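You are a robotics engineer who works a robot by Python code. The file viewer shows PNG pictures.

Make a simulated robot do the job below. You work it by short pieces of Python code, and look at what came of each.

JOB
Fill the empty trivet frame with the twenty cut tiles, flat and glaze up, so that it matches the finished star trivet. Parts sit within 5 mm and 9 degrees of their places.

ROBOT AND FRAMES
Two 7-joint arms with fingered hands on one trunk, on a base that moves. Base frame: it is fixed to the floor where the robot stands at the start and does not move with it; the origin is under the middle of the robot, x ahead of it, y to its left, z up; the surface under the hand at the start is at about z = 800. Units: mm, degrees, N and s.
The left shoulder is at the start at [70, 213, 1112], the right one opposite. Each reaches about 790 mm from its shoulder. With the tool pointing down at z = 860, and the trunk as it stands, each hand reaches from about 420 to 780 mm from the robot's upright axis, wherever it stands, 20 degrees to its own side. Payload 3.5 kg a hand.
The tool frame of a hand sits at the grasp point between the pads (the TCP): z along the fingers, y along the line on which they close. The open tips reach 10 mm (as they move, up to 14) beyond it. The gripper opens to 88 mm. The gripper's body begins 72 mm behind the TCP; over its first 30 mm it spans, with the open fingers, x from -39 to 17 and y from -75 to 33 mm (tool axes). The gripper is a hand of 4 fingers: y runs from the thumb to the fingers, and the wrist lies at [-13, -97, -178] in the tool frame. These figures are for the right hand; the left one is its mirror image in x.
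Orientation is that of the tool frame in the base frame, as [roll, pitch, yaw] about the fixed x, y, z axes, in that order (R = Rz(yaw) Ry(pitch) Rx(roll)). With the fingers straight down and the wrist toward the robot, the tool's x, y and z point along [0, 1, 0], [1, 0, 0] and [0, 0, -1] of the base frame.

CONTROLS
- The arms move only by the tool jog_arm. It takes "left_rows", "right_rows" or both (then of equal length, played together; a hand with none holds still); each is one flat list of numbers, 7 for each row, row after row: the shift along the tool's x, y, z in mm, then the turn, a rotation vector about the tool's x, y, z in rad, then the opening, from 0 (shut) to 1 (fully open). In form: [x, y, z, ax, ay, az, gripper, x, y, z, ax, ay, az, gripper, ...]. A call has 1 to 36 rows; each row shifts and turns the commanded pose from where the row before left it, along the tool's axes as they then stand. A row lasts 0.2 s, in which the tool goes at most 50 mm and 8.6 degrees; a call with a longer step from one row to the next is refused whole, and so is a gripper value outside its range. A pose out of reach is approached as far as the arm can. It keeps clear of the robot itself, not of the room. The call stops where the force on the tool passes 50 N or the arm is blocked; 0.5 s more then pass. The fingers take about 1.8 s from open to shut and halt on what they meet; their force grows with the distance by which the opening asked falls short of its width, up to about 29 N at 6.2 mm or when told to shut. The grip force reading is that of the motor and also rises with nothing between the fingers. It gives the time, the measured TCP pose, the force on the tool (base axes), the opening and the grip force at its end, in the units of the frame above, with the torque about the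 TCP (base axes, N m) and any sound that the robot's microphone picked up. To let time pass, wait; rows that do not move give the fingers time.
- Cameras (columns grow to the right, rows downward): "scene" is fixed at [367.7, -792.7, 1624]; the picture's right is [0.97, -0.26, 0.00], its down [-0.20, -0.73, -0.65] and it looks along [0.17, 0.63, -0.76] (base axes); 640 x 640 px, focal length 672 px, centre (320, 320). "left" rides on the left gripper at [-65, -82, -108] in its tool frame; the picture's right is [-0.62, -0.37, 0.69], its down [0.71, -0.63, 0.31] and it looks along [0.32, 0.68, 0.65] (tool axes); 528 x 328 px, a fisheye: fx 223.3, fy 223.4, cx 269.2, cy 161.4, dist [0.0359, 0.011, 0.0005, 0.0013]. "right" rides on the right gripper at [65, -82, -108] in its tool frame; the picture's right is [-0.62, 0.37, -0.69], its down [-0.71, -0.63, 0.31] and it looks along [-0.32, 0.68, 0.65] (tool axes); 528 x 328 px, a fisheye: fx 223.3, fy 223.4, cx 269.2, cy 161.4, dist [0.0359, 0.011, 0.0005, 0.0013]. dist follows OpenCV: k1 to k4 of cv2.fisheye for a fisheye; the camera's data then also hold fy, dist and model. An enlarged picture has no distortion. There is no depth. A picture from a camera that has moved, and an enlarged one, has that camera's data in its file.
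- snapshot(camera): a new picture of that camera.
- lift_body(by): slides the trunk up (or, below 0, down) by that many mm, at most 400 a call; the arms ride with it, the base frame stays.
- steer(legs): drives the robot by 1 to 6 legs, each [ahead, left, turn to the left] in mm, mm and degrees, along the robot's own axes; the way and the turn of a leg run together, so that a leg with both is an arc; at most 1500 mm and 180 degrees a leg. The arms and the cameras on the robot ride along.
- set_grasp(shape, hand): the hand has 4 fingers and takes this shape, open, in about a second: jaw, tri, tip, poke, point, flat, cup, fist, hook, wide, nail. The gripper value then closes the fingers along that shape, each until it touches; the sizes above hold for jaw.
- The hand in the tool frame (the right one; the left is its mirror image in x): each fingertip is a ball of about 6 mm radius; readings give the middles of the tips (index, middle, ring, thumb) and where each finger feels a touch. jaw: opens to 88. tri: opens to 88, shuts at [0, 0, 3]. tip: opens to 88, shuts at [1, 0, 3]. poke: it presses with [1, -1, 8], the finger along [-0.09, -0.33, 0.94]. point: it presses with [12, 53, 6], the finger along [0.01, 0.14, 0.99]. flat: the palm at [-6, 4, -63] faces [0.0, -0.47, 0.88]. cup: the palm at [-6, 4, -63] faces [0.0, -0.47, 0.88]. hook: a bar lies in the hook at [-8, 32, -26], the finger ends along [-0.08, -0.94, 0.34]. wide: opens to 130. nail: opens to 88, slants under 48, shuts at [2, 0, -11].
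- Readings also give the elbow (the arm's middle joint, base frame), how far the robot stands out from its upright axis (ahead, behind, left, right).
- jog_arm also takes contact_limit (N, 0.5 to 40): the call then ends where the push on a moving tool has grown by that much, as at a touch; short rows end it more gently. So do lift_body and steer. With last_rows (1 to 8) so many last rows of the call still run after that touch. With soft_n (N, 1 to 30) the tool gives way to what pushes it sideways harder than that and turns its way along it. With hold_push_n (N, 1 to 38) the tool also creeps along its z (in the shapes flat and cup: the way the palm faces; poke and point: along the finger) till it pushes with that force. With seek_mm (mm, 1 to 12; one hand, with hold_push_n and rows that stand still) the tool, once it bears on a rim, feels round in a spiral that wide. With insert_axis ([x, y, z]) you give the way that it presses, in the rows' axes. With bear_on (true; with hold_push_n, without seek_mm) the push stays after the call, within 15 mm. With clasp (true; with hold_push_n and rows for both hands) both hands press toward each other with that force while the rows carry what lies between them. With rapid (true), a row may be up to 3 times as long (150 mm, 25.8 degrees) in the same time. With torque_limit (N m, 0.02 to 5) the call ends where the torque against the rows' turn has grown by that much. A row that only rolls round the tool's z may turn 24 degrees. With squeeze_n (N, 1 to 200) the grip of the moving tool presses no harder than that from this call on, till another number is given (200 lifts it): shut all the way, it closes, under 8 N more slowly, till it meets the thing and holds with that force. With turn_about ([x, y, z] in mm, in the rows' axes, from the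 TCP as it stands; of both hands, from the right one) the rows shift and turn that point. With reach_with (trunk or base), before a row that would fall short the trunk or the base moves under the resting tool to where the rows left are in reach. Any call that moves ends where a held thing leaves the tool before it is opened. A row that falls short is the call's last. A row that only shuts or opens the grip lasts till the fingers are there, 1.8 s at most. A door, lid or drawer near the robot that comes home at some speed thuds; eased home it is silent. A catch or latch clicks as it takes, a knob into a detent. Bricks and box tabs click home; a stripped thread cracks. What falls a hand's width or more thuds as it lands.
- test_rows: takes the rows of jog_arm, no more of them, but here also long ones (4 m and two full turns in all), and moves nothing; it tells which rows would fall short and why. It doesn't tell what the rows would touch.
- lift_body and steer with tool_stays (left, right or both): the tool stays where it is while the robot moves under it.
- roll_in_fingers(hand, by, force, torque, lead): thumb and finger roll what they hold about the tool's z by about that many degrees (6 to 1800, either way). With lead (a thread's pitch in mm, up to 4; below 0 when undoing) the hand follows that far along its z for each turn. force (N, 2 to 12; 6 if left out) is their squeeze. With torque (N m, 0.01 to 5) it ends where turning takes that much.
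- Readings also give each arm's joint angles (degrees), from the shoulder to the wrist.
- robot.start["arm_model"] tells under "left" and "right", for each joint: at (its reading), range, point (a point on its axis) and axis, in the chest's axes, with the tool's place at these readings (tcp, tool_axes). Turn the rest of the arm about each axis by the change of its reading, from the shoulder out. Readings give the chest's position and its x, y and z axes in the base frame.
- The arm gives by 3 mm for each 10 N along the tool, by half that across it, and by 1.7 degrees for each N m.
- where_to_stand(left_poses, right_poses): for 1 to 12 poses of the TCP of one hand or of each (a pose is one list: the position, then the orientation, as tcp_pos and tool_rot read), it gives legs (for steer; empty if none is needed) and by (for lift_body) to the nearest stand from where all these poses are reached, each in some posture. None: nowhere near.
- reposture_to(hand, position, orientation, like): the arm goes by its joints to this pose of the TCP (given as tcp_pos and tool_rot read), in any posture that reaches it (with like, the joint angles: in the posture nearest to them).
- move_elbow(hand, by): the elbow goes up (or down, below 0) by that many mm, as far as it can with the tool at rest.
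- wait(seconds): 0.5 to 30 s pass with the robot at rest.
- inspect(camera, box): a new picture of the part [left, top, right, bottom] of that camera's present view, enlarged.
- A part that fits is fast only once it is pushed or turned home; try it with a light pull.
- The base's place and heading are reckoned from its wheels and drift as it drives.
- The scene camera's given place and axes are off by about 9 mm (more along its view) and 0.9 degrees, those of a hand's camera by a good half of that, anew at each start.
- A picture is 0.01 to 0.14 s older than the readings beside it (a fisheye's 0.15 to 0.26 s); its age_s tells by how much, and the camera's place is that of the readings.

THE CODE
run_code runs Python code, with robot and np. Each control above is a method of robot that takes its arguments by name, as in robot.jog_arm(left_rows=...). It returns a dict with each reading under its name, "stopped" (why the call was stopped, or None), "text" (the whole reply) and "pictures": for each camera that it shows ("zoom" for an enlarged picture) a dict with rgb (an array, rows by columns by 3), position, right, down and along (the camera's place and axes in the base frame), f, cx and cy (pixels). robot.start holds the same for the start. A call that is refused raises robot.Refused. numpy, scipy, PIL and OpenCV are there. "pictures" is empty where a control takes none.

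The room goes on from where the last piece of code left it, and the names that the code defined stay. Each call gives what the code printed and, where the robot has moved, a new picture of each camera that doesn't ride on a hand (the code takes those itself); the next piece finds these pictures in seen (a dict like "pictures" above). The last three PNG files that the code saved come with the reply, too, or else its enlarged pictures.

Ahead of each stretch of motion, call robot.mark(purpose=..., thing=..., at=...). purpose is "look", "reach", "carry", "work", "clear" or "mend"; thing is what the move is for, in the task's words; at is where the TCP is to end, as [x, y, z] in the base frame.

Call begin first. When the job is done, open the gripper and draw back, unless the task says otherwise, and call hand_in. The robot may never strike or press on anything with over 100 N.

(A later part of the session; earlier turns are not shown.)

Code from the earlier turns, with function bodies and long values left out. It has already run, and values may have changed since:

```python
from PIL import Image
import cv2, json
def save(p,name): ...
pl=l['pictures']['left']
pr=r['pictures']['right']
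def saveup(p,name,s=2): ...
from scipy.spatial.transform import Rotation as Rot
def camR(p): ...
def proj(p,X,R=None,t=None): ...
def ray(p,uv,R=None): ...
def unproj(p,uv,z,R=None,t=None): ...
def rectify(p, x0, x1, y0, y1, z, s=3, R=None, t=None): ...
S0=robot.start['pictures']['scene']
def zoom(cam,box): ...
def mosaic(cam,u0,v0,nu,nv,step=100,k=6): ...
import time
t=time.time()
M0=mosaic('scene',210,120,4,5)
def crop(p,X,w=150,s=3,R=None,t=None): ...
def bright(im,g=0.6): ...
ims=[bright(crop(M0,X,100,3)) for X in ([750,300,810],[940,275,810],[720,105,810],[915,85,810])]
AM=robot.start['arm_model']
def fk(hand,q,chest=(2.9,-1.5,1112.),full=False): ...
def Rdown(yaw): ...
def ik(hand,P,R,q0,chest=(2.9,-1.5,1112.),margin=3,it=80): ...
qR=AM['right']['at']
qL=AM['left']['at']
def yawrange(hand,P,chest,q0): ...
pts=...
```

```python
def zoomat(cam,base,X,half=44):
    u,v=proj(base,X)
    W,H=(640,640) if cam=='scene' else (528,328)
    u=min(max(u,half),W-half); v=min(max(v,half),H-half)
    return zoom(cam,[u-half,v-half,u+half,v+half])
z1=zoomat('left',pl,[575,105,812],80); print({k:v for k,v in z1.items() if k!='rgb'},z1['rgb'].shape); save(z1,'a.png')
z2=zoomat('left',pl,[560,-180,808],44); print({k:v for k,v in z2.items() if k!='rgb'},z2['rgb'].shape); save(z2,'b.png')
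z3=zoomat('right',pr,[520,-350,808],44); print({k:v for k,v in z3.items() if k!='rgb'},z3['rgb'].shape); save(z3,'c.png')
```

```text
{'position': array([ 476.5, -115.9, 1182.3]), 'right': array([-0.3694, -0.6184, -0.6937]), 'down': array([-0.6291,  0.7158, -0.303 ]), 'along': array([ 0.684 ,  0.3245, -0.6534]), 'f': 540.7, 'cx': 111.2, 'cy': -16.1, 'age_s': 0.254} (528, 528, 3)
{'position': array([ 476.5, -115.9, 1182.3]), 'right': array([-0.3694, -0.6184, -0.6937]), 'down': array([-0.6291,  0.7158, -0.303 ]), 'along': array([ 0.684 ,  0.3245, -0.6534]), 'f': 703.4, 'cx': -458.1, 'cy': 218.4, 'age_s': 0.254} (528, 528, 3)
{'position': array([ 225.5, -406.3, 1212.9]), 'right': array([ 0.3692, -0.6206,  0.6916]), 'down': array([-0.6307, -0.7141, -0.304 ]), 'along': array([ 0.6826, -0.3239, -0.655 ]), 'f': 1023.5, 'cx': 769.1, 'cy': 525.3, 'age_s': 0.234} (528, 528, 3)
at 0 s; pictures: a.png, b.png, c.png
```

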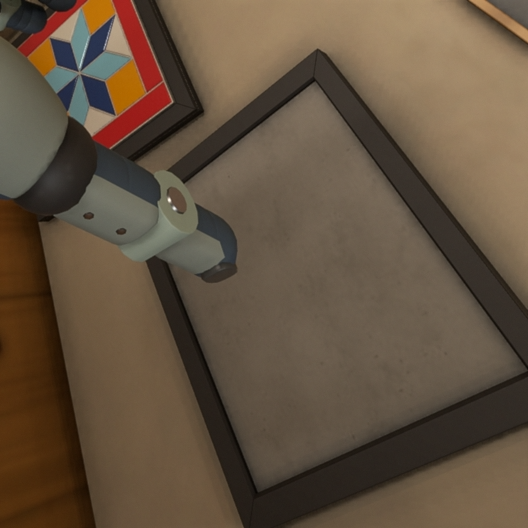

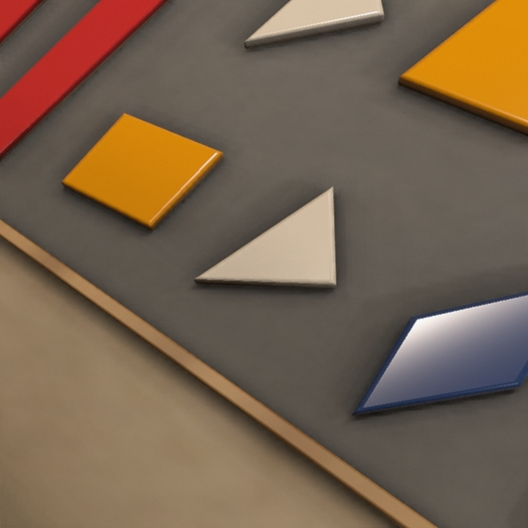

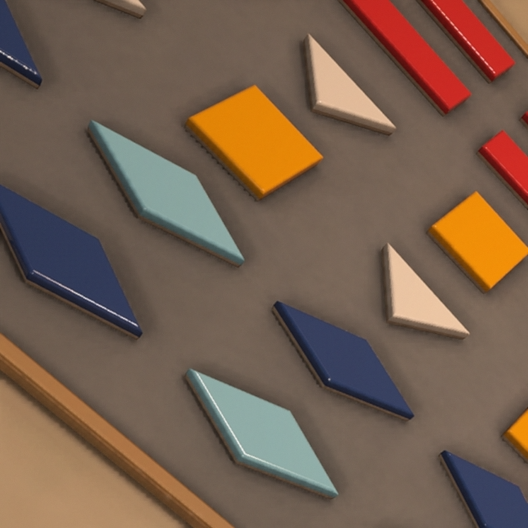

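```python
lib=r'''
import numpy as np, cv2
from scipy.spatial.transform import Rotation as Rot
from scipy.optimize import least_squares
from scipy.ndimage import gaussian_filter1d, map_coordinates
def view_mosaic(cam,base,pts,k=5,pad=6):
    """mosaic of enlarged pictures covering the 3D points, in the camera's own geometry times k"""
    W,H=(640,640) if cam=='scene' else (528,328)
    size=106 if cam=='scene' else 100
    if cam=='scene': k=6
    uv=proj(base,np.asarray(pts,float).reshape(-1,3))
    u0,v0=np.floor(np.clip(uv.min(0)-pad,0,[W-8,H-8])).astype(int); u1,v1=np.ceil(np.clip(uv.max(0)+pad,8,[W,H])).astype(int)
    out={kk:v for kk,v in base.items() if kk!='rgb'}
    out['f']=base['f']*k; out['cx']=(base['cx']-u0)*k; out['cy']=(base['cy']-v0)*k
    if 'fy' in base: out['fy']=base['fy']*k
    img=np.zeros(((v1-v0)*k,(u1-u0)*k,3),'uint8')
    step=size-(4 if cam=='scene' else 20)
    nu=int(np.ceil((u1-u0)/step)); nv=int(np.ceil((v1-v0)/step))
    us=np.linspace(u0,u1,nu+1).round().astype(int); vs=np.linspace(v0,v1,nv+1).round().astype(int)
    I=np.eye(3)
    for i in range(nu):
        for j in range(nv):
            cu=np.clip((us[i]+us[i+1])/2,size/2,W-size/2); cv=np.clip((vs[j]+vs[j+1])/2,size/2,H-size/2)
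            try: z=zoom(cam,[cu-size/2,cv-size/2,cu+size/2,cv+size/2])
            except robot.Refused as e:
                continue
            rr,cc=np.mgrid[(vs[j]-v0)*k:(vs[j+1]-v0)*k,(us[i]-u0)*k:(us[i+1]-u0)*k]
            d=ray(out,np.stack([cc+.5,rr+.5],-1))
            q=proj(z,d,t=np.zeros(3))-.5
            img[rr,cc]=cv2.remap(np.asarray(z['rgb']).astype('uint8'),q[...,0].astype('float32'),q[...,1].astype('float32'),cv2.INTER_LINEAR)
    out['rgb']=img; out['cam']=cam
    return out
def inset(P,d):
    P=np.asarray(P,float); e=np.roll(P,-1,0)-P; e/=np.linalg.norm(e,axis=1,keepdims=True)
    n=np.stack([-e[:,1],e[:,0]],1); n0=np.roll(n,1,0)
    return P+d*(n+n0)/(1+(n*n0).sum(1,keepdims=True))
def cell(kind,D):
    A=D['A']; w=D['w']
    if kind=='R': c=A*np.cos(np.pi/8); s=A*np.sin(np.pi/8); return np.array([[c,0],[0,s],[-c,0],[0,-s]])
    if kind=='Q': h=A/2; return np.array([[h,-h],[h,h],[-h,h],[-h,-h]])
    if kind=='T': h=A/np.sqrt(2); return np.array([[2*h/3,0],[-h/3,h],[-h/3,-h]])
    if kind=='S': l=(A*(2+np.sqrt(2))+w)/2; return np.array([[l,-w/2],[l,w/2],[-l,w/2],[-l,-w/2]])
def outline(kind,D): return inset(cell(kind,D),D['g']/2)
def Rz(a): c,s=np.cos(np.radians(a)),np.sin(np.radians(a)); return np.array([[c,-s,0],[s,c,0],[0,0,1.]])
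def bbox3(c,r,z): return np.array([[c[0]+a*r,c[1]+b*r,z] for a in(-1,0,1) for b in(-1,0,1)])
'''
open('lib1.py','w').write(lib); exec(lib)
tray=[[411,-121,808],[754,-109,808],[767,-490,808],[426,-504,808],[420,-310,808],[590,-115,808],[760,-300,808],[590,-500,808]]
t=time.time()
VL0=view_mosaic('left',pl,np.vstack([tray,bbox3((575,105),115,812)]))
VR0=view_mosaic('right',pr,np.vstack([tray,[[458,-1,812],[675,-15,812],[470,100,812]]]))
print(time.time()-t,VL0['rgb'].shape,VR0['rgb'].shape)
M0['cam']='scene'
save(VL0,'a.png'); save(VR0,'b.png')
```

```text
28.245047569274902 (1640, 1390, 3) (1005, 1130, 3)
at 0 s; pictures: a.png, b.png
```

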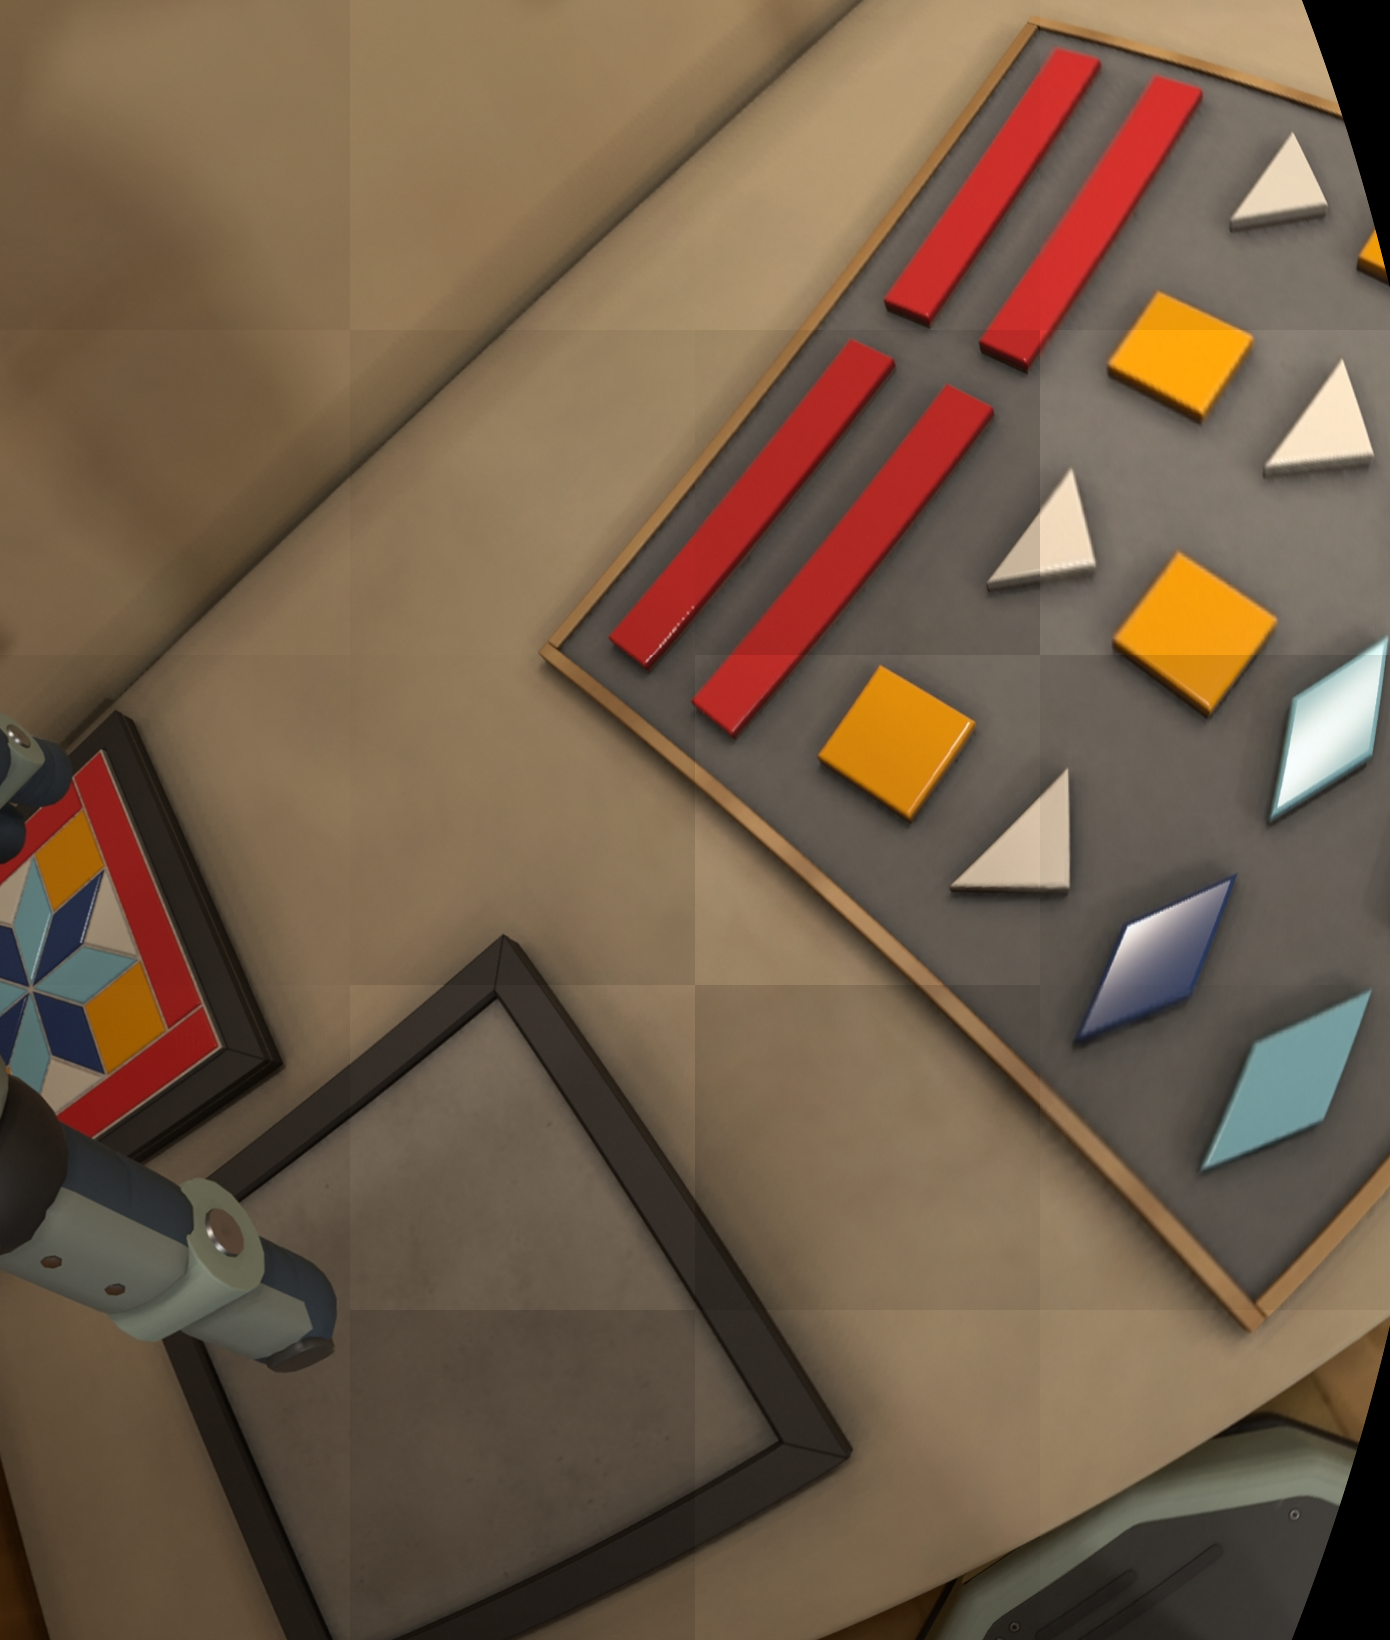

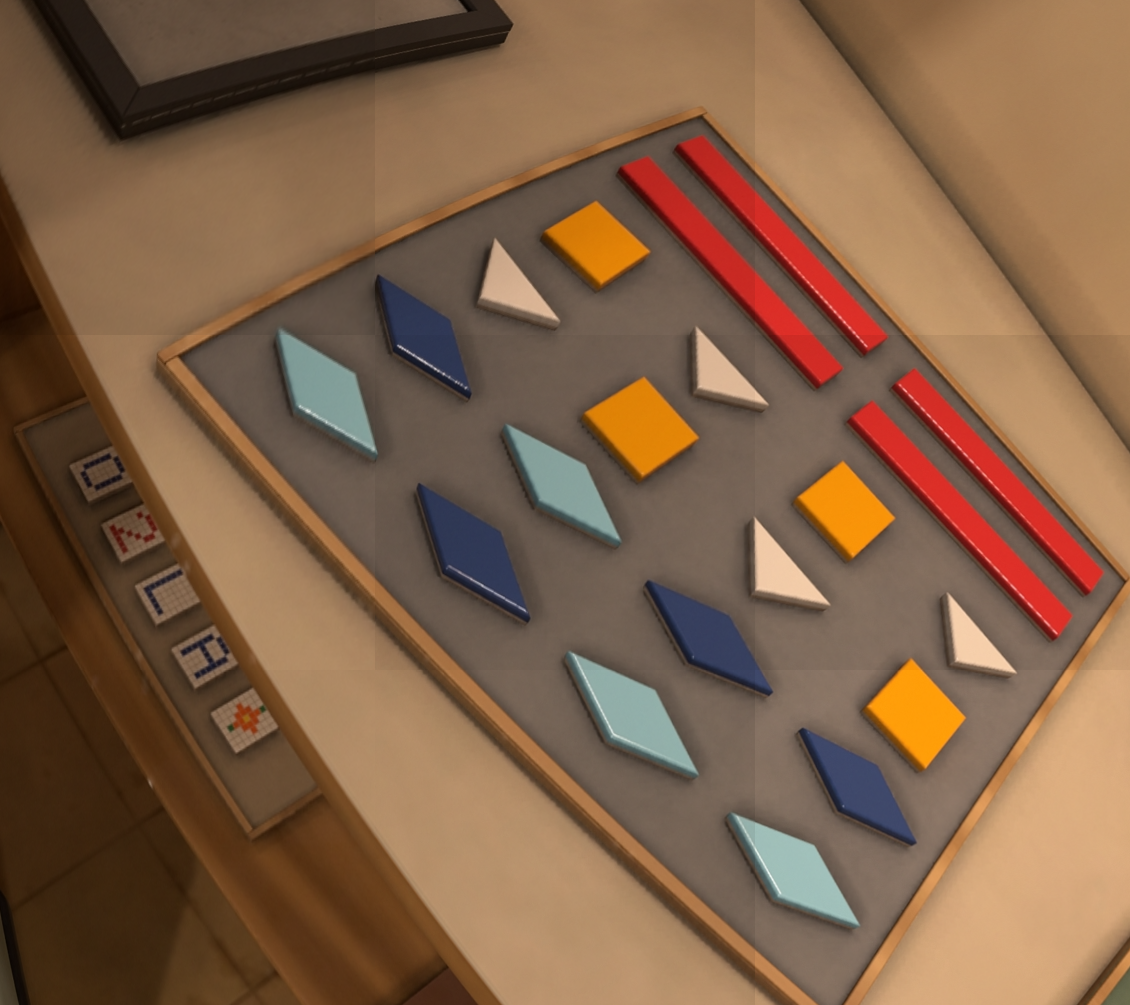

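```python
lib=r'''
def fixgain(v,base,k):
    # even out the exposure of the patches against the plain picture
    return v
def score(c,col):
    c=c.astype(float)+3; s=c.sum(-1)
    if col=='red': return (c[...,0]-c[...,1])/s
    if col=='yel': return (c[...,0]+c[...,1]-2*c[...,2])/s
    if col in('lb','db'): return (c[...,2]-c[...,0])/s
    if col=='wh': return s/765*1.0
    if col=='frame': return -np.log(s/765)*0.3
MINSTEP=dict(red=.12,yel=.2,lb=.06,db=.1,wh=.12,frame=.12)
def tile_edges(kind,D):
    P=outline(kind,D); T=D['T']; b=D['b']
    prof=np.array([[0,D['zg']-T],[0,-b],[-b*.134,-b*.5],[-b*.293,-b*.293],[-b*.5,-b*.134],[-b,0]])  # z from the top face
    E=[]
    for i in range(len(P)):
        p0=np.r_[P[i],0]; p1=np.r_[P[(i+1)%len(P)],0]; e=(p1-p0)/np.linalg.norm(p1-p0)
        E.append((p0,p1,np.array([e[1],-e[0],0]),prof,'both'))
    return E
def frame_edges(D):
    E=[]; Hi=D['Hi']; Ho=D['Ho']; h=D['h']; c=D['c']
    for k in range(4):
        R=Rz(90*k)
        E.append((R@[Hi,-Hi,0],R@[Hi,Hi,0],R@[-1.,0,0],np.array([[0,0],[0,h-c],[-c,h]]),'both'))
    for k in range(4):
        R=Rz(90*k)
        E.append((R@[Ho,-Ho,0],R@[Ho,Ho,0],R@[1.,0,0],np.array([[0,0],[0,h]]),'far'))
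    return E
def support(edge,c,d):
    # c camera place, d rays, in the object's axes; gives the distance of the silhouette outside the ray
    p0,p1,n,prof,_=edge; e=(p1-p0)/np.linalg.norm(p1-p0)
    m=np.cross(e,d); m/=np.linalg.norm(m,axis=-1,keepdims=True); m*=np.sign(m@n)[...,None]
    pts=p0+prof[:,:1]*n+prof[:,1:]*np.array([0,0,1.])
    return (m@(pts-c).T).max(-1)
def measure(v,Rc,tc,E,Ro,to,col,rng=3.,step=2.,edges=None,endm=3.,nearwhite=False):
    """edge points of one object in one view: list of (edge index, unit rays in the camera's axes, near side?)"""
    img=v['rgb']; H,W=img.shape[:2]; c=Ro.T@(tc-to); out=[]
    ss=np.arange(-rng-1,rng+1.001,0.1)
    for i,edge in enumerate(E):
        if edges is not None and i not in edges: continue
        p0,p1,n,prof,mode=edge; L=np.linalg.norm(p1-p0); e=(p1-p0)/L
        m=np.cross(e,p0-c); m/=np.linalg.norm(m); m*=np.sign(m@n)
        near=m[2]<0
        if near and (mode=='far' or (col=='wh' and not nearwhite and m[2]<-0.12)): continue
        pts=p0+prof[:,:1]*n+prof[:,1:]*np.array([0,0,1.]); q=pts[np.argmax(pts@m)]
        ts=np.linspace(endm,L-endm,int(min(L/step,30)))
        X=q+ts[:,None,None]*e+ss[None,:,None]*m
        C=0; ok=np.ones(len(ts),bool)
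        for o in(-.4,0,.4):
            uv=proj(v,(X+o*e)@Ro.T+to,Rc,tc)-.5
            ok&=((uv[...,0]>1)&(uv[...,0]<W-2)&(uv[...,1]>1)&(uv[...,1]<H-2)).all(1)
            C=C+cv2.remap(img,uv[...,0].astype('float32'),uv[...,1].astype('float32'),cv2.INTER_LINEAR).astype(float)/3
        ok&=(C.sum(-1)>6).all(1)
        S=score(C,col); G=-gaussian_filter1d(S,2.0,axis=1,order=1,mode='nearest')
        G[:,:9]=-1; G[:,-9:]=-1
        j=G.argmax(1); r=np.arange(len(ts))
        jj=np.clip(j,10,len(ss)-11)
        ok&=(j==jj)
        ok&=(S[r,jj-7]-S[r,jj+7])>MINSTEP[col]
        ok&=TEST[col](C[r,jj-8])
        den=G[r,jj-1]-2*G[r,jj]+G[r,jj+1]; sub=np.clip(0.5*(G[r,jj-1]-G[r,jj+1])/np.where(np.abs(den)<1e-9,-1,den),-1,1)
        if ok.sum()<2: continue
        Xm=(q+ts[:,None]*e+(ss[jj]+0.1*sub)[:,None]*m)[ok]
        d=(Xm@Ro.T+to-tc)@Rc; d/=np.linalg.norm(d,axis=1,keepdims=True)
        out.append((i,d,near))
    return out
TEST=dict(red=lambda c:score(c,'red')>.22,yel=lambda c:score(c,'yel')>.55,lb=lambda c:(score(c,'lb')>-.02)&(c.sum(-1)>150),db=lambda c:score(c,'db')>.04,
          wh=lambda c:c.sum(-1)>330,frame=lambda c:(c.sum(-1)<230)&(np.abs(score(c,'lb')+.1)<.16))
def resid(meas,Rc,tc,E,Ro,to):
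    c=Ro.T@(tc-to)
    return [support(E[i],c,d@Rc.T@Ro) for i,d,near in meas]
def draw(img,v,Rc,tc,P,color=(0,255,0),closed=True,s=1):
    P=np.asarray(P,float); Q=np.vstack([np.linspace(P[i],P[(i+1)%len(P)],8) for i in range(len(P)-(0 if closed else 1))])
    uv=(proj(v,Q,Rc,tc)*s-.5)
    cv2.polylines(img,[np.round(uv*16).astype('int32')],False,color,1,cv2.LINE_AA,4)
def tile3(kind,D,Ro,to,z=0,ins=0):
    P=inset(outline(kind,D),ins); return np.c_[P,np.full(len(P),z)]@Ro.T+to
'''
open('lib2.py','w').write(lib); exec(lib)
D=dict(A=40.6,w=23.2,g=1.4,T=8.,b=1.2,zg=3.,Hi=93.3,Ho=109.5,h=5.,c=2.5)
# first guesses from the rectified scene picture (3 px/mm, x1=780,y1=-100)
def px(c,r): return [780-r/3,-100-c/3]
tiles={}
def add(n,kind,col,c,r,a): tiles[n]=dict(kind=kind,col=col,p=np.array(px(c,r)+[a],float))
add('L1','R','lb',217,974,88);add('D2','R','db',494,964,88);add('L3','R','lb',771,952,93);add('L4','R','lb',1046,942,93)
add('D1','R','db',211,816,87);add('L2','R','lb',489,805,93);add('D3','R','db',764,795,96);add('D4','R','db',1038,784,91)
add('T1','T','wh',205,657,175);add('Q2','Q','yel',480,646,1);add('T3','T','wh',758,636,179);add('Q4','Q','yel',1033,626,0)
add('Q1','Q','yel',195,482,7);add('T2','T','wh',475,474,182);add('Q3','Q','yel',749,462,2);add('T4','T','wh',1026,454,179)
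add('S1','S','red',325,304,91.5);add('S2','S','red',880,286,92.8);add('S3','S','red',320,167,91.5);add('S4','S','red',873,148,93.4)
frame=np.array([577.,104.,-3.8]); Z=dict(top=808.,floor=807.)
# coarse alignment of the hand views from hand-picked points
corr={'left':[((551,652),(406.,0,0))]}
views=[M0,VL0,VR0]
img=[]
for v,n in zip(views,'abc'):
    im=v['rgb'].copy()
    for t_ in tiles.values(): draw(im,v,camR(v),v['position'],tile3(t_['kind'],D,Rz(t_['p'][2]),np.r_[t_['p'][:2],Z['top']]))
    draw(im,v,camR(v),v['position'],np.array([[1,1,0],[1,-1,0],[-1,-1,0],[-1,1,0]])*D['Hi']@Rz(frame[2]).T+np.r_[frame[:2],Z['floor']])
    I=Image.fromarray(im); I.thumbnail((1100,1100)); I.save(n+'.png')
```

```text
at 0 s; pictures: a.png, b.png, c.png
```

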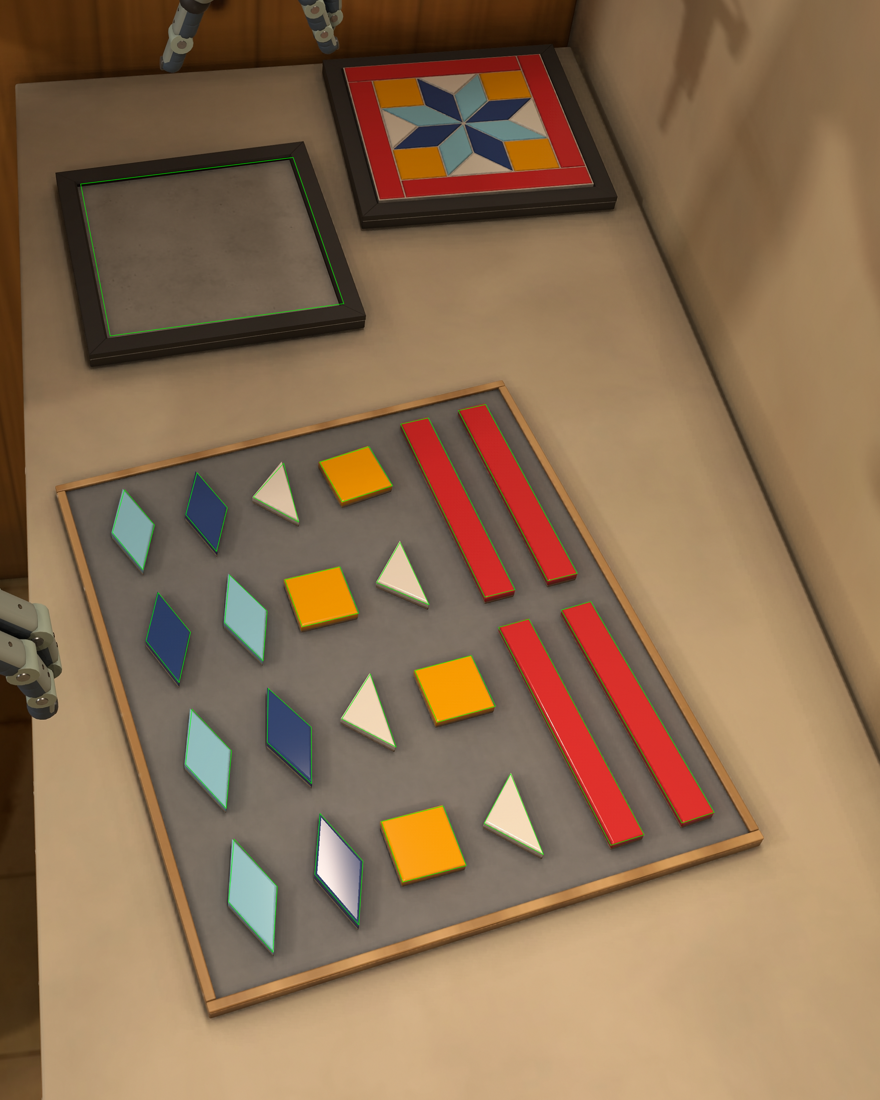

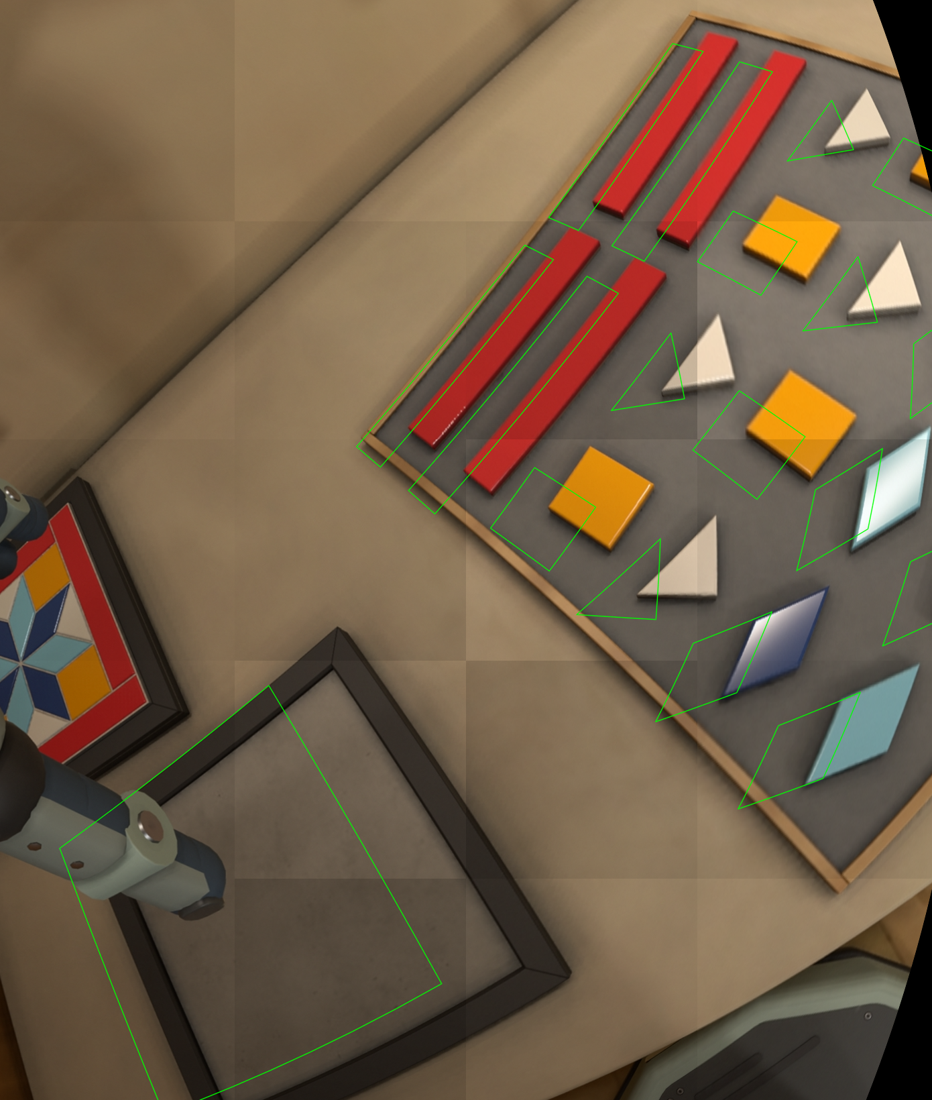

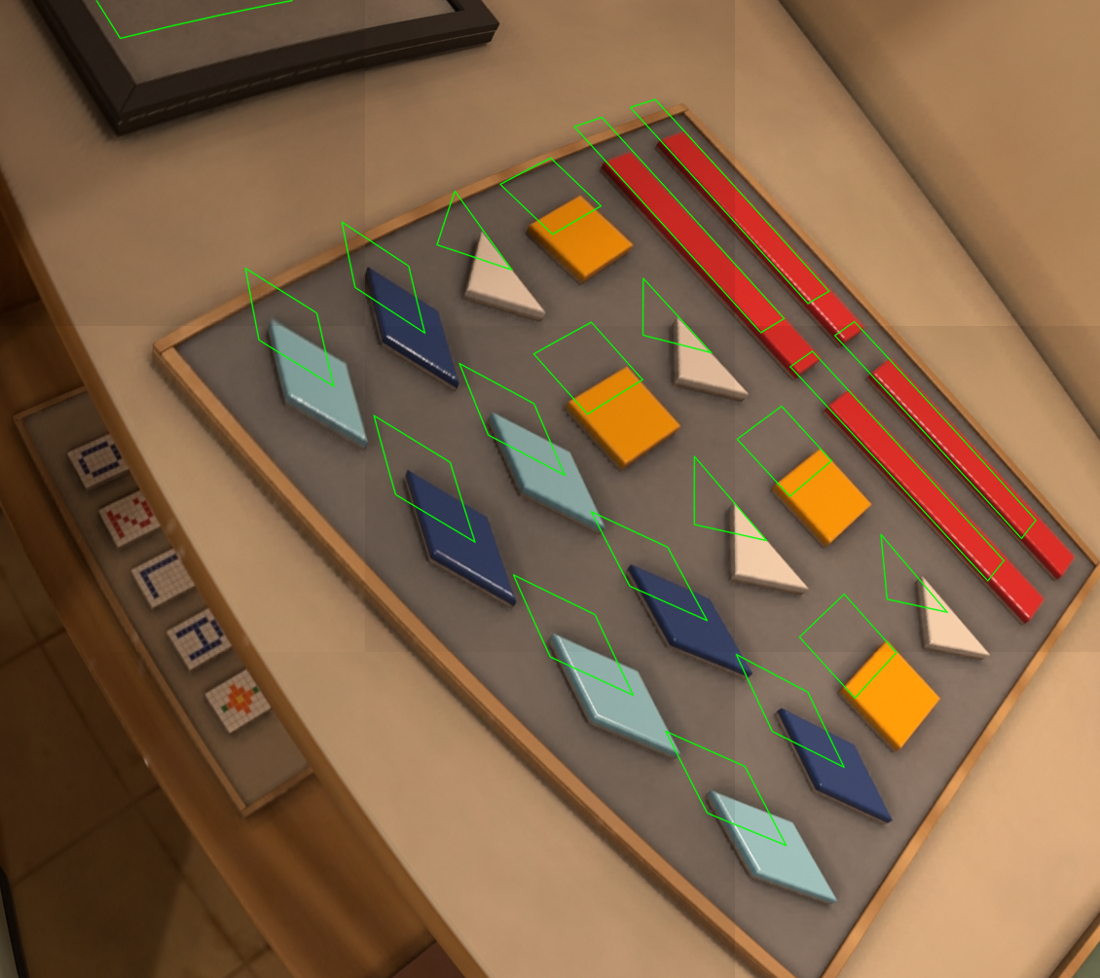

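```python
def corrected(v,x):
    R=camR(v); return R@Rot.from_rotvec(np.radians(x[3:])).as_matrix(), np.array(v['position'],float)+R@x[:3]
SIG=dict(scene=np.array([7,7,12,.7,.7,.7]),left=np.array([3.5,3.5,6,.4,.4,.4]),right=np.array([3.5,3.5,6,.4,.4,.4]))
obs={'left':dict(Q1=(896,740),Q2=(1194,630),Q3=(1180,352),T1=(1030,847),T2=(1051,538),T3=(1326,427),T4=(1283,185),D1=(1156,957),L1=(1287,1079)),
     'right':dict(Q1=(596,243),Q2=(641,426),Q3=(845,509),Q4=(915,712),L1=(327,390),L4=(794,868),D2=(474,550),T4=(971,644))}
uvS={n:proj(M0,np.r_[t_['p'][:2],808]) for n,t_ in tiles.items()}
fS=proj(M0,np.r_[frame[:2],807.]); 
def f(x):
    cs=dict(scene=x[:6],left=x[6:12],right=x[12:18]); z=x[18]
    Rs,ts=corrected(M0,cs['scene']); r=[]
    for cam,v in(('left',VL0),('right',VR0)):
        Rc,tc=corrected(v,cs[cam])
        for n,uv in obs[cam].items(): r+=list((proj(v,unproj(M0,uvS[n],z,Rs,ts),Rc,tc)-uv)/2)
    for c in cs: r+=list(cs[c]/SIG[c])
    r.append((z-811)/10)
    return np.array(r)
s=least_squares(f,np.r_[np.zeros(18),811.]); print(s.x.round(2), s.fun.round(1))
CAL=dict(scene=s.x[:6],left=s.x[6:12],right=s.x[12:18]); Z['top']=s.x[18]; Z['floor']=Z['top']-3
Rs,ts=corrected(M0,CAL['scene'])
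for n,t_ in tiles.items():
    X=unproj(M0,uvS[n],Z['top'],Rs,ts); d=Rz(t_['p'][2])[:,0]*10
    X2=unproj(M0,proj(M0,np.r_[t_['p'][:2],808]+d),Z['top'],Rs,ts)
    t_['p']=np.r_[X[:2],np.degrees(np.arctan2(*(X2-X)[[1,0]]))]
frame[:2]=unproj(M0,fS,Z['floor'],Rs,ts)[:2]; print(frame)
for v,n in zip(views,'abc'):
    im=v['rgb'].copy(); Rc,tc=corrected(v,CAL[v['cam']])
    for t_ in tiles.values(): draw(im,v,Rc,tc,tile3(t_['kind'],D,Rz(t_['p'][2]),np.r_[t_['p'][:2],Z['top']]))
    draw(im,v,Rc,tc,np.array([[1,1,0],[1,-1,0],[-1,-1,0],[-1,1,0]])*D['Hi']@Rz(frame[2]).T+np.r_[frame[:2],Z['floor']])
    I=Image.fromarray(im); I.thumbnail((1000,1000)); I.save(n+'.png')
```

```text
[-2.1000e-01  7.8800e+00 -6.1100e+00 -8.0000e-01 -2.7000e-01 -1.0000e-01
 -2.6300e+00 -2.7300e+00 -6.6700e+00  1.2000e-01 -1.0000e-02 -2.3000e-01
 -4.5000e+00 -5.2000e-01  3.1100e+00  4.0000e-02 -3.2000e-01  6.0000e-02
  8.1427e+02] [-0.6  0.1 -0.6 -0.1 -0.7 -0.   0.  -0.5  1.1  0.  -0.1 -0.7  0.3  0.4
  0.7  0.3 -0.2  0.4  0.6  0.2  0.2  0.1 -0.  -0.3 -0.1  0.   0.1  0.3
 -0.1  0.2 -0.5 -0.1 -0.5 -0.4 -0.   1.1 -0.5 -1.1 -0.4 -0.1 -0.8 -0.8
 -1.1  0.3 -0.  -0.6 -1.3 -0.1  0.5  0.1 -0.8  0.1  0.3]
[561.08779684  66.02886563  -3.8       ]
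at 0 s; pictures: a.png, b.png, c.png
```

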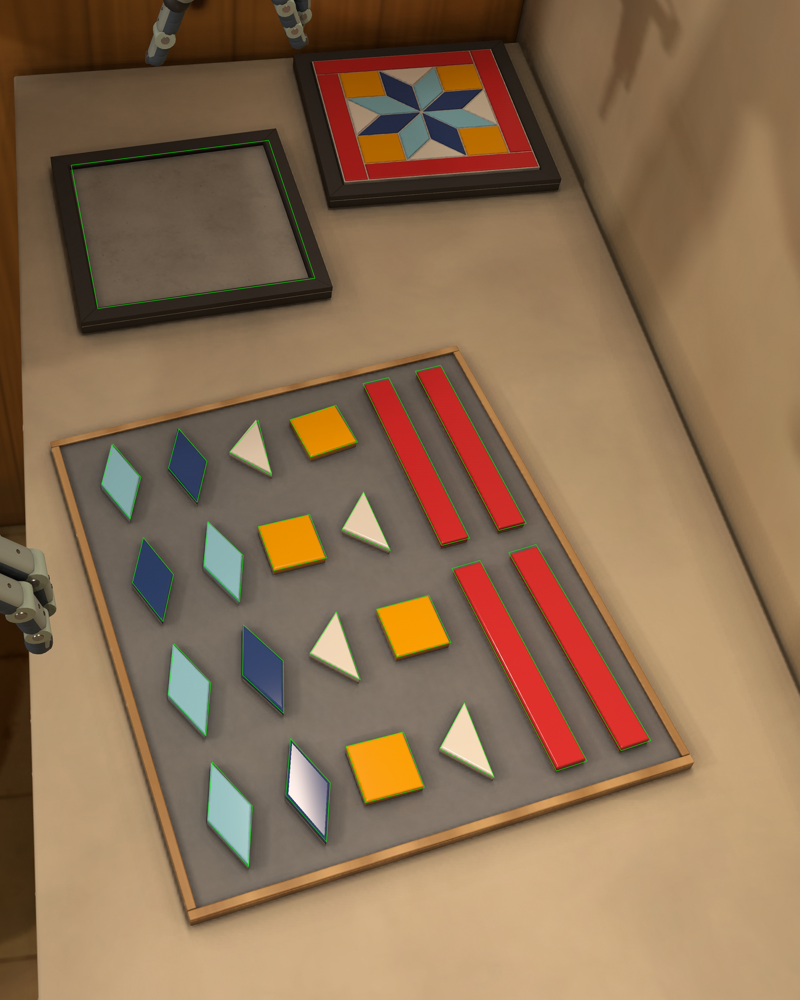

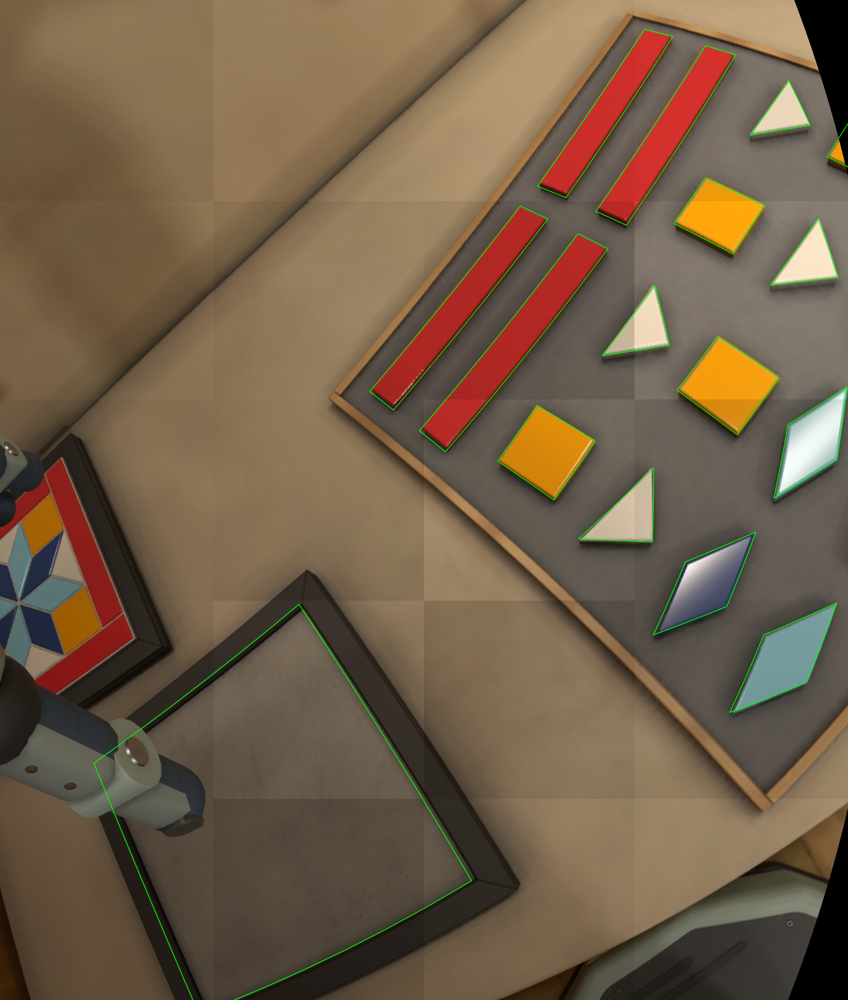

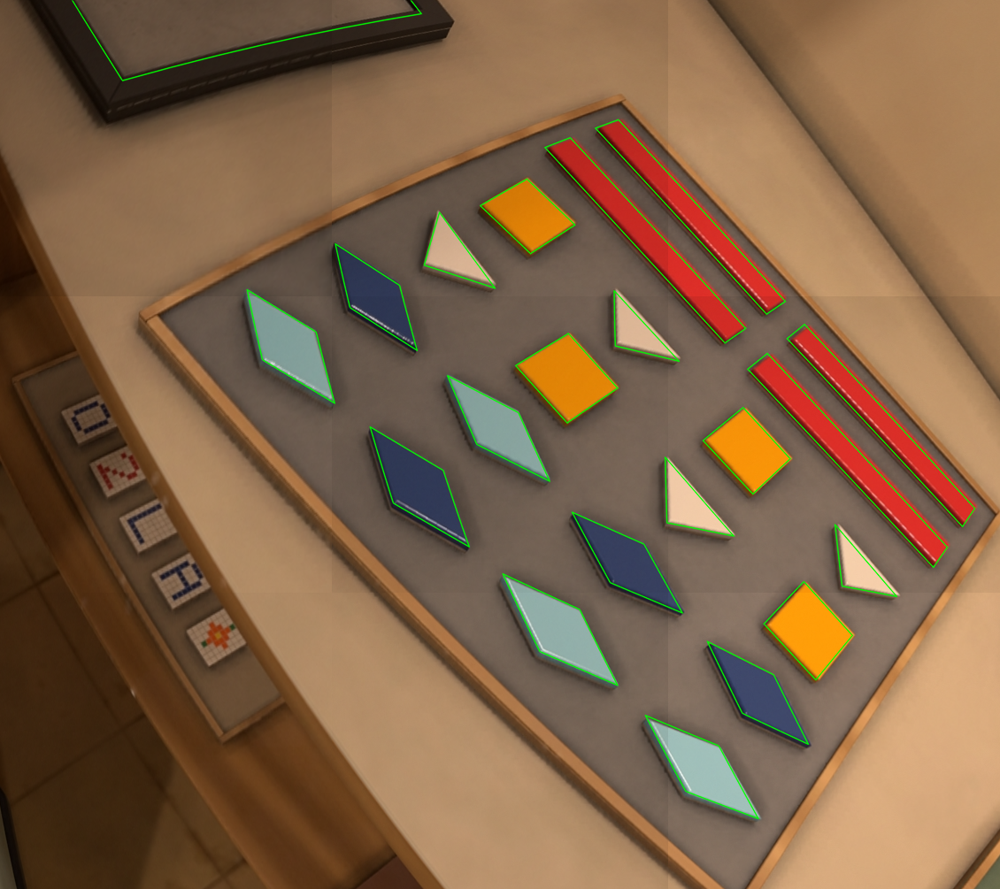

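```python
lib=r'''
from scipy.sparse import lil_matrix
def objpose(n,st):
    if n=='frame': return Rz(st['frame'][2]),np.r_[st['frame'][:2],st['floor'][0]]
    p=st[n]; return Rz(p[2]),np.r_[p[:2],st['top'][0]]
def getD(st):
    d=dict(D); d.update(dict(zip(DK,st['dims']))); return d
DK=['A','w','g','b','zg','Hi','Ho','h']
def vcam(v,st):
    R,t=corrected(v,st['cal_'+v['cam']])
    k='v_'+v['id']
    if k in st:
        x=st[k]; piv=v['pivot']; Q=Rot.from_rotvec(np.radians(x[3:])).as_matrix()
        R=Q@R; t=piv+Q@(t-piv)+x[:3]
    return R,t
def edges_of(n,d): return frame_edges(d) if n=='frame' else tile_edges(tiles[n]['kind'],d)
def col_of(n): return 'frame' if n=='frame' else tiles[n]['col']
def collect(views,st,rng):
    out=[]; d=getD(st)
    for v in views:
        Rc,tc=vcam(v,st)
        for n in v['objs']:
            Ro,to=objpose(n,st)
            m=measure(v,Rc,tc,edges_of(n,d),Ro,to,col_of(n),rng,endm=8 if n=='frame' else 3)
            if m: out.append((v,n,m))
    return out
def solve(obs,st,free,prior,fs=0.25,verbose=True):
    idx={}; k=0
    for f_ in free: idx[f_]=slice(k,k+len(st[f_])); k+=len(st[f_])
    def unpack(x):
        s=dict(st)
        for f_ in free: s[f_]=x[idx[f_]]
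        return s
    def one(o,s,d,cams):
        v,n,m=o
        if v['id'] not in cams: cams[v['id']]=vcam(v,s)
        Rc,tc=cams[v['id']]; Ro,to=objpose(n,s)
        return np.concatenate(resid(m,Rc,tc,edges_of(n,d),Ro,to))
    def deps(o):
        v,n,m=o
        return [f_ for f_ in ('cal_'+v['cam'],'v_'+v['id'],n,'floor' if n=='frame' else 'top','dims') if f_ in idx]
    x=np.concatenate([st[f_] for f_ in free]).astype(float)
    for it in range(6):
        s=unpack(x); d=getD(s); cams={}
        H=np.zeros((k,k)); g=np.zeros(k); allr=[]
        for o in obs:
            r=one(o,s,d,cams); allr.append(r)
            cols=np.concatenate([np.arange(k)[idx[f_]] for f_ in deps(o)]); J=[]
            for c in cols:
                x2=x.copy(); x2[c]+=1e-3; s2=unpack(x2); J.append((one(o,s2,getD(s2),{})-r)/1e-3)
            J=np.array(J).T; sc=fs*(3 if it==0 else 1)
            w=1/(1+(r/sc)**2)/0.5**2
            H[np.ix_(cols,cols)]+=J.T@(J*w[:,None]); g[cols]+=J.T@(w*r)
        for f_ in free:
            mu,sg=prior.get(f_,(st[f_],np.full(len(st[f_]),20.))); i=np.arange(k)[idx[f_]]
            H[i,i]+=1/np.asarray(sg,float)**2; g[i]+=(x[i]-mu)/np.asarray(sg,float)**2
        dx=-np.linalg.solve(H,g); x=x+dx
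        if np.abs(dx).max()<0.01: break
    s=unpack(x); C=np.linalg.inv(H); sd={f_:np.sqrt(np.diag(C)[idx[f_]]) for f_ in free}
    if verbose:
        for vid in dict.fromkeys(o[0]['id'] for o in obs):
            r=np.concatenate([a for a,o in zip(allr,obs) if o[0]['id']==vid]); print(vid,len(r),'mad %.2f'%np.median(np.abs(r)),'out %.2f'%(np.abs(r)>.7).mean())
    return s,sd
'''
open('lib3.py','w').write(lib); exec(lib)
np.set_printoptions(suppress=True,linewidth=160,precision=2)
D.update(A=39.8,w=22.6,Hi=91.3,Ho=107.)
st={n:t_['p'].copy() for n,t_ in tiles.items()}
st.update(frame=frame.copy(),top=np.array([Z['top']]),floor=np.array([Z['floor']]),dims=np.array([D[k] for k in DK]))
for c in CAL: st['cal_'+c]=CAL[c].copy()
for v,i in zip(views,('M0','VL0','VR0')): v['id']=i; v['objs']=list(tiles)+['frame']
prior={'cal_'+c:(np.zeros(6),SIG[c]) for c in SIG}
prior['dims']=(st['dims'].copy(),np.array([2,2,1,.5,2,3,3,.7]))
free=list(st)
t=time.time()
for rng in (3.5,2,1.2):
    obs=collect(views,st,rng); st,sd=solve(obs,st,free,prior)
print(time.time()-t)
for k in st: print(k,st[k],sd[k])
print(DK)
```

```text
M0 1488 mad 0.08 out 0.01
VL0 938 mad 0.08 out 0.06
VR0 1353 mad 0.17 out 0.02
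M0 1530 mad 0.07 out 0.03
VL0 1008 mad 0.08 out 0.06
VR0 1341 mad 0.15 out 0.01
M0 1530 mad 0.08 out 0.03
VL0 994 mad 0.08 out 0.04
VR0 1340 mad 0.15 out 0.01
22.019374132156372
L1 [ 441.23 -206.48   89.27] [2.53 2.33 0.28]
D2 [ 445.32 -294.44   88.12] [2.49 2.16 0.32]
L3 [ 449.42 -382.5    94.16] [2.51 2.23 0.29]
L4 [ 453.49 -470.5    94.77] [2.57 2.53 0.29]
D1 [ 492.   -203.64   88.43] [2.63 2.35 0.29]
L2 [ 496.17 -292.22   94.13] [2.6  2.18 0.28]
D3 [ 500.29 -380.18   96.95] [2.61 2.26 0.32]
D4 [ 504.38 -468.12   91.47] [2.68 2.55 0.32]
T1 [ 543.   -201.58  177.12] [2.8  2.39 0.33]
Q2 [ 547.2  -289.77    1.12] [2.77 2.22 0.38]
T3 [ 551.08 -377.89  179.04] [2.78 2.3  0.34]
Q4 [ 555.39 -465.91    0.92] [2.84 2.59 0.41]
Q1 [ 598.92 -198.89    7.83] [3.04 2.45 0.35]
T2 [ 602.86 -287.15 -177.72] [3.01 2.29 0.34]
Q3 [ 606.92 -375.2     1.81] [3.03 2.36 0.37]
T4 [ 610.95 -463.38  179.2 ] [3.08 2.65 0.34]
S1 [ 656.67 -240.43   92.1 ] [3.32 2.43 0.24]
S2 [ 664.78 -416.56   93.5 ] [3.34 2.56 0.24]
S3 [ 700.73 -238.36   92.14] [3.57 2.51 0.24]
S4 [ 708.88 -414.48   94.11] [3.6  2.63 0.24]
frame [553.46  53.38  -3.25] [3.21 3.76 0.24]
top [826.09] [4.33]
floor [822.54] [4.35]
dims [ 39.24  21.33   1.11   1.03   3.31  89.1  104.41   5.05] [0.33 0.19 0.06 0.34 0.2  0.75 0.89 0.24]
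cal_scene [-8.25  5.26  3.93 -0.78  0.04 -0.4 ] [3.2  2.56 5.91 0.05 0.16 0.18]
cal_left [ -1.21  -4.89 -11.12   0.05   0.04  -0.34] [2.57 2.39 3.22 0.17 0.1  0.16]
cal_right [-4.62 -2.94  6.38  0.24 -0.33  0.1 ] [2.44 2.59 3.08 0.17 0.08 0.16]
['A', 'w', 'g', 'b', 'zg', 'Hi', 'Ho', 'h']
at 0 s; pictures: none, as the robot has not moved
```

```python
Rs,ts=vcam(M0,st)
zt=st['floor'][0]-8
for n,uv,z in [('tabFL',(217,157),zt),('tabF2',(223,400),zt),('tabF3',(230,640),zt),('tabBL',(470,139),zt),('tabB2',(640,535),zt),('wallfloor',(200,385),0),('wallfloor2',(100,395),0)]:
    print(n,unproj(S0,uv,z,Rs,ts))
a=zoom('scene',[0,330,310,640]); save(a,'a.png')
b=zoom('right',[0,0,260,260]); save(b,'b.png')
c=zoom('left',[368,168,528,328]); save(c,'c.png')
```

```text
tabFL [443.76 310.97 814.54]
tabF2 [ 363.09 -250.48  814.54]
tabF3 [ 318.86 -566.66  814.54]
tabBL [947.51 244.37 814.54]
tabB2 [ 828.24 -574.39  814.54]
wallfloor [310.7  366.57   0.  ]
wallfloor2 [ 28.44 403.58   0.  ]
at 0 s; pictures: a.png, b.png, c.png
```

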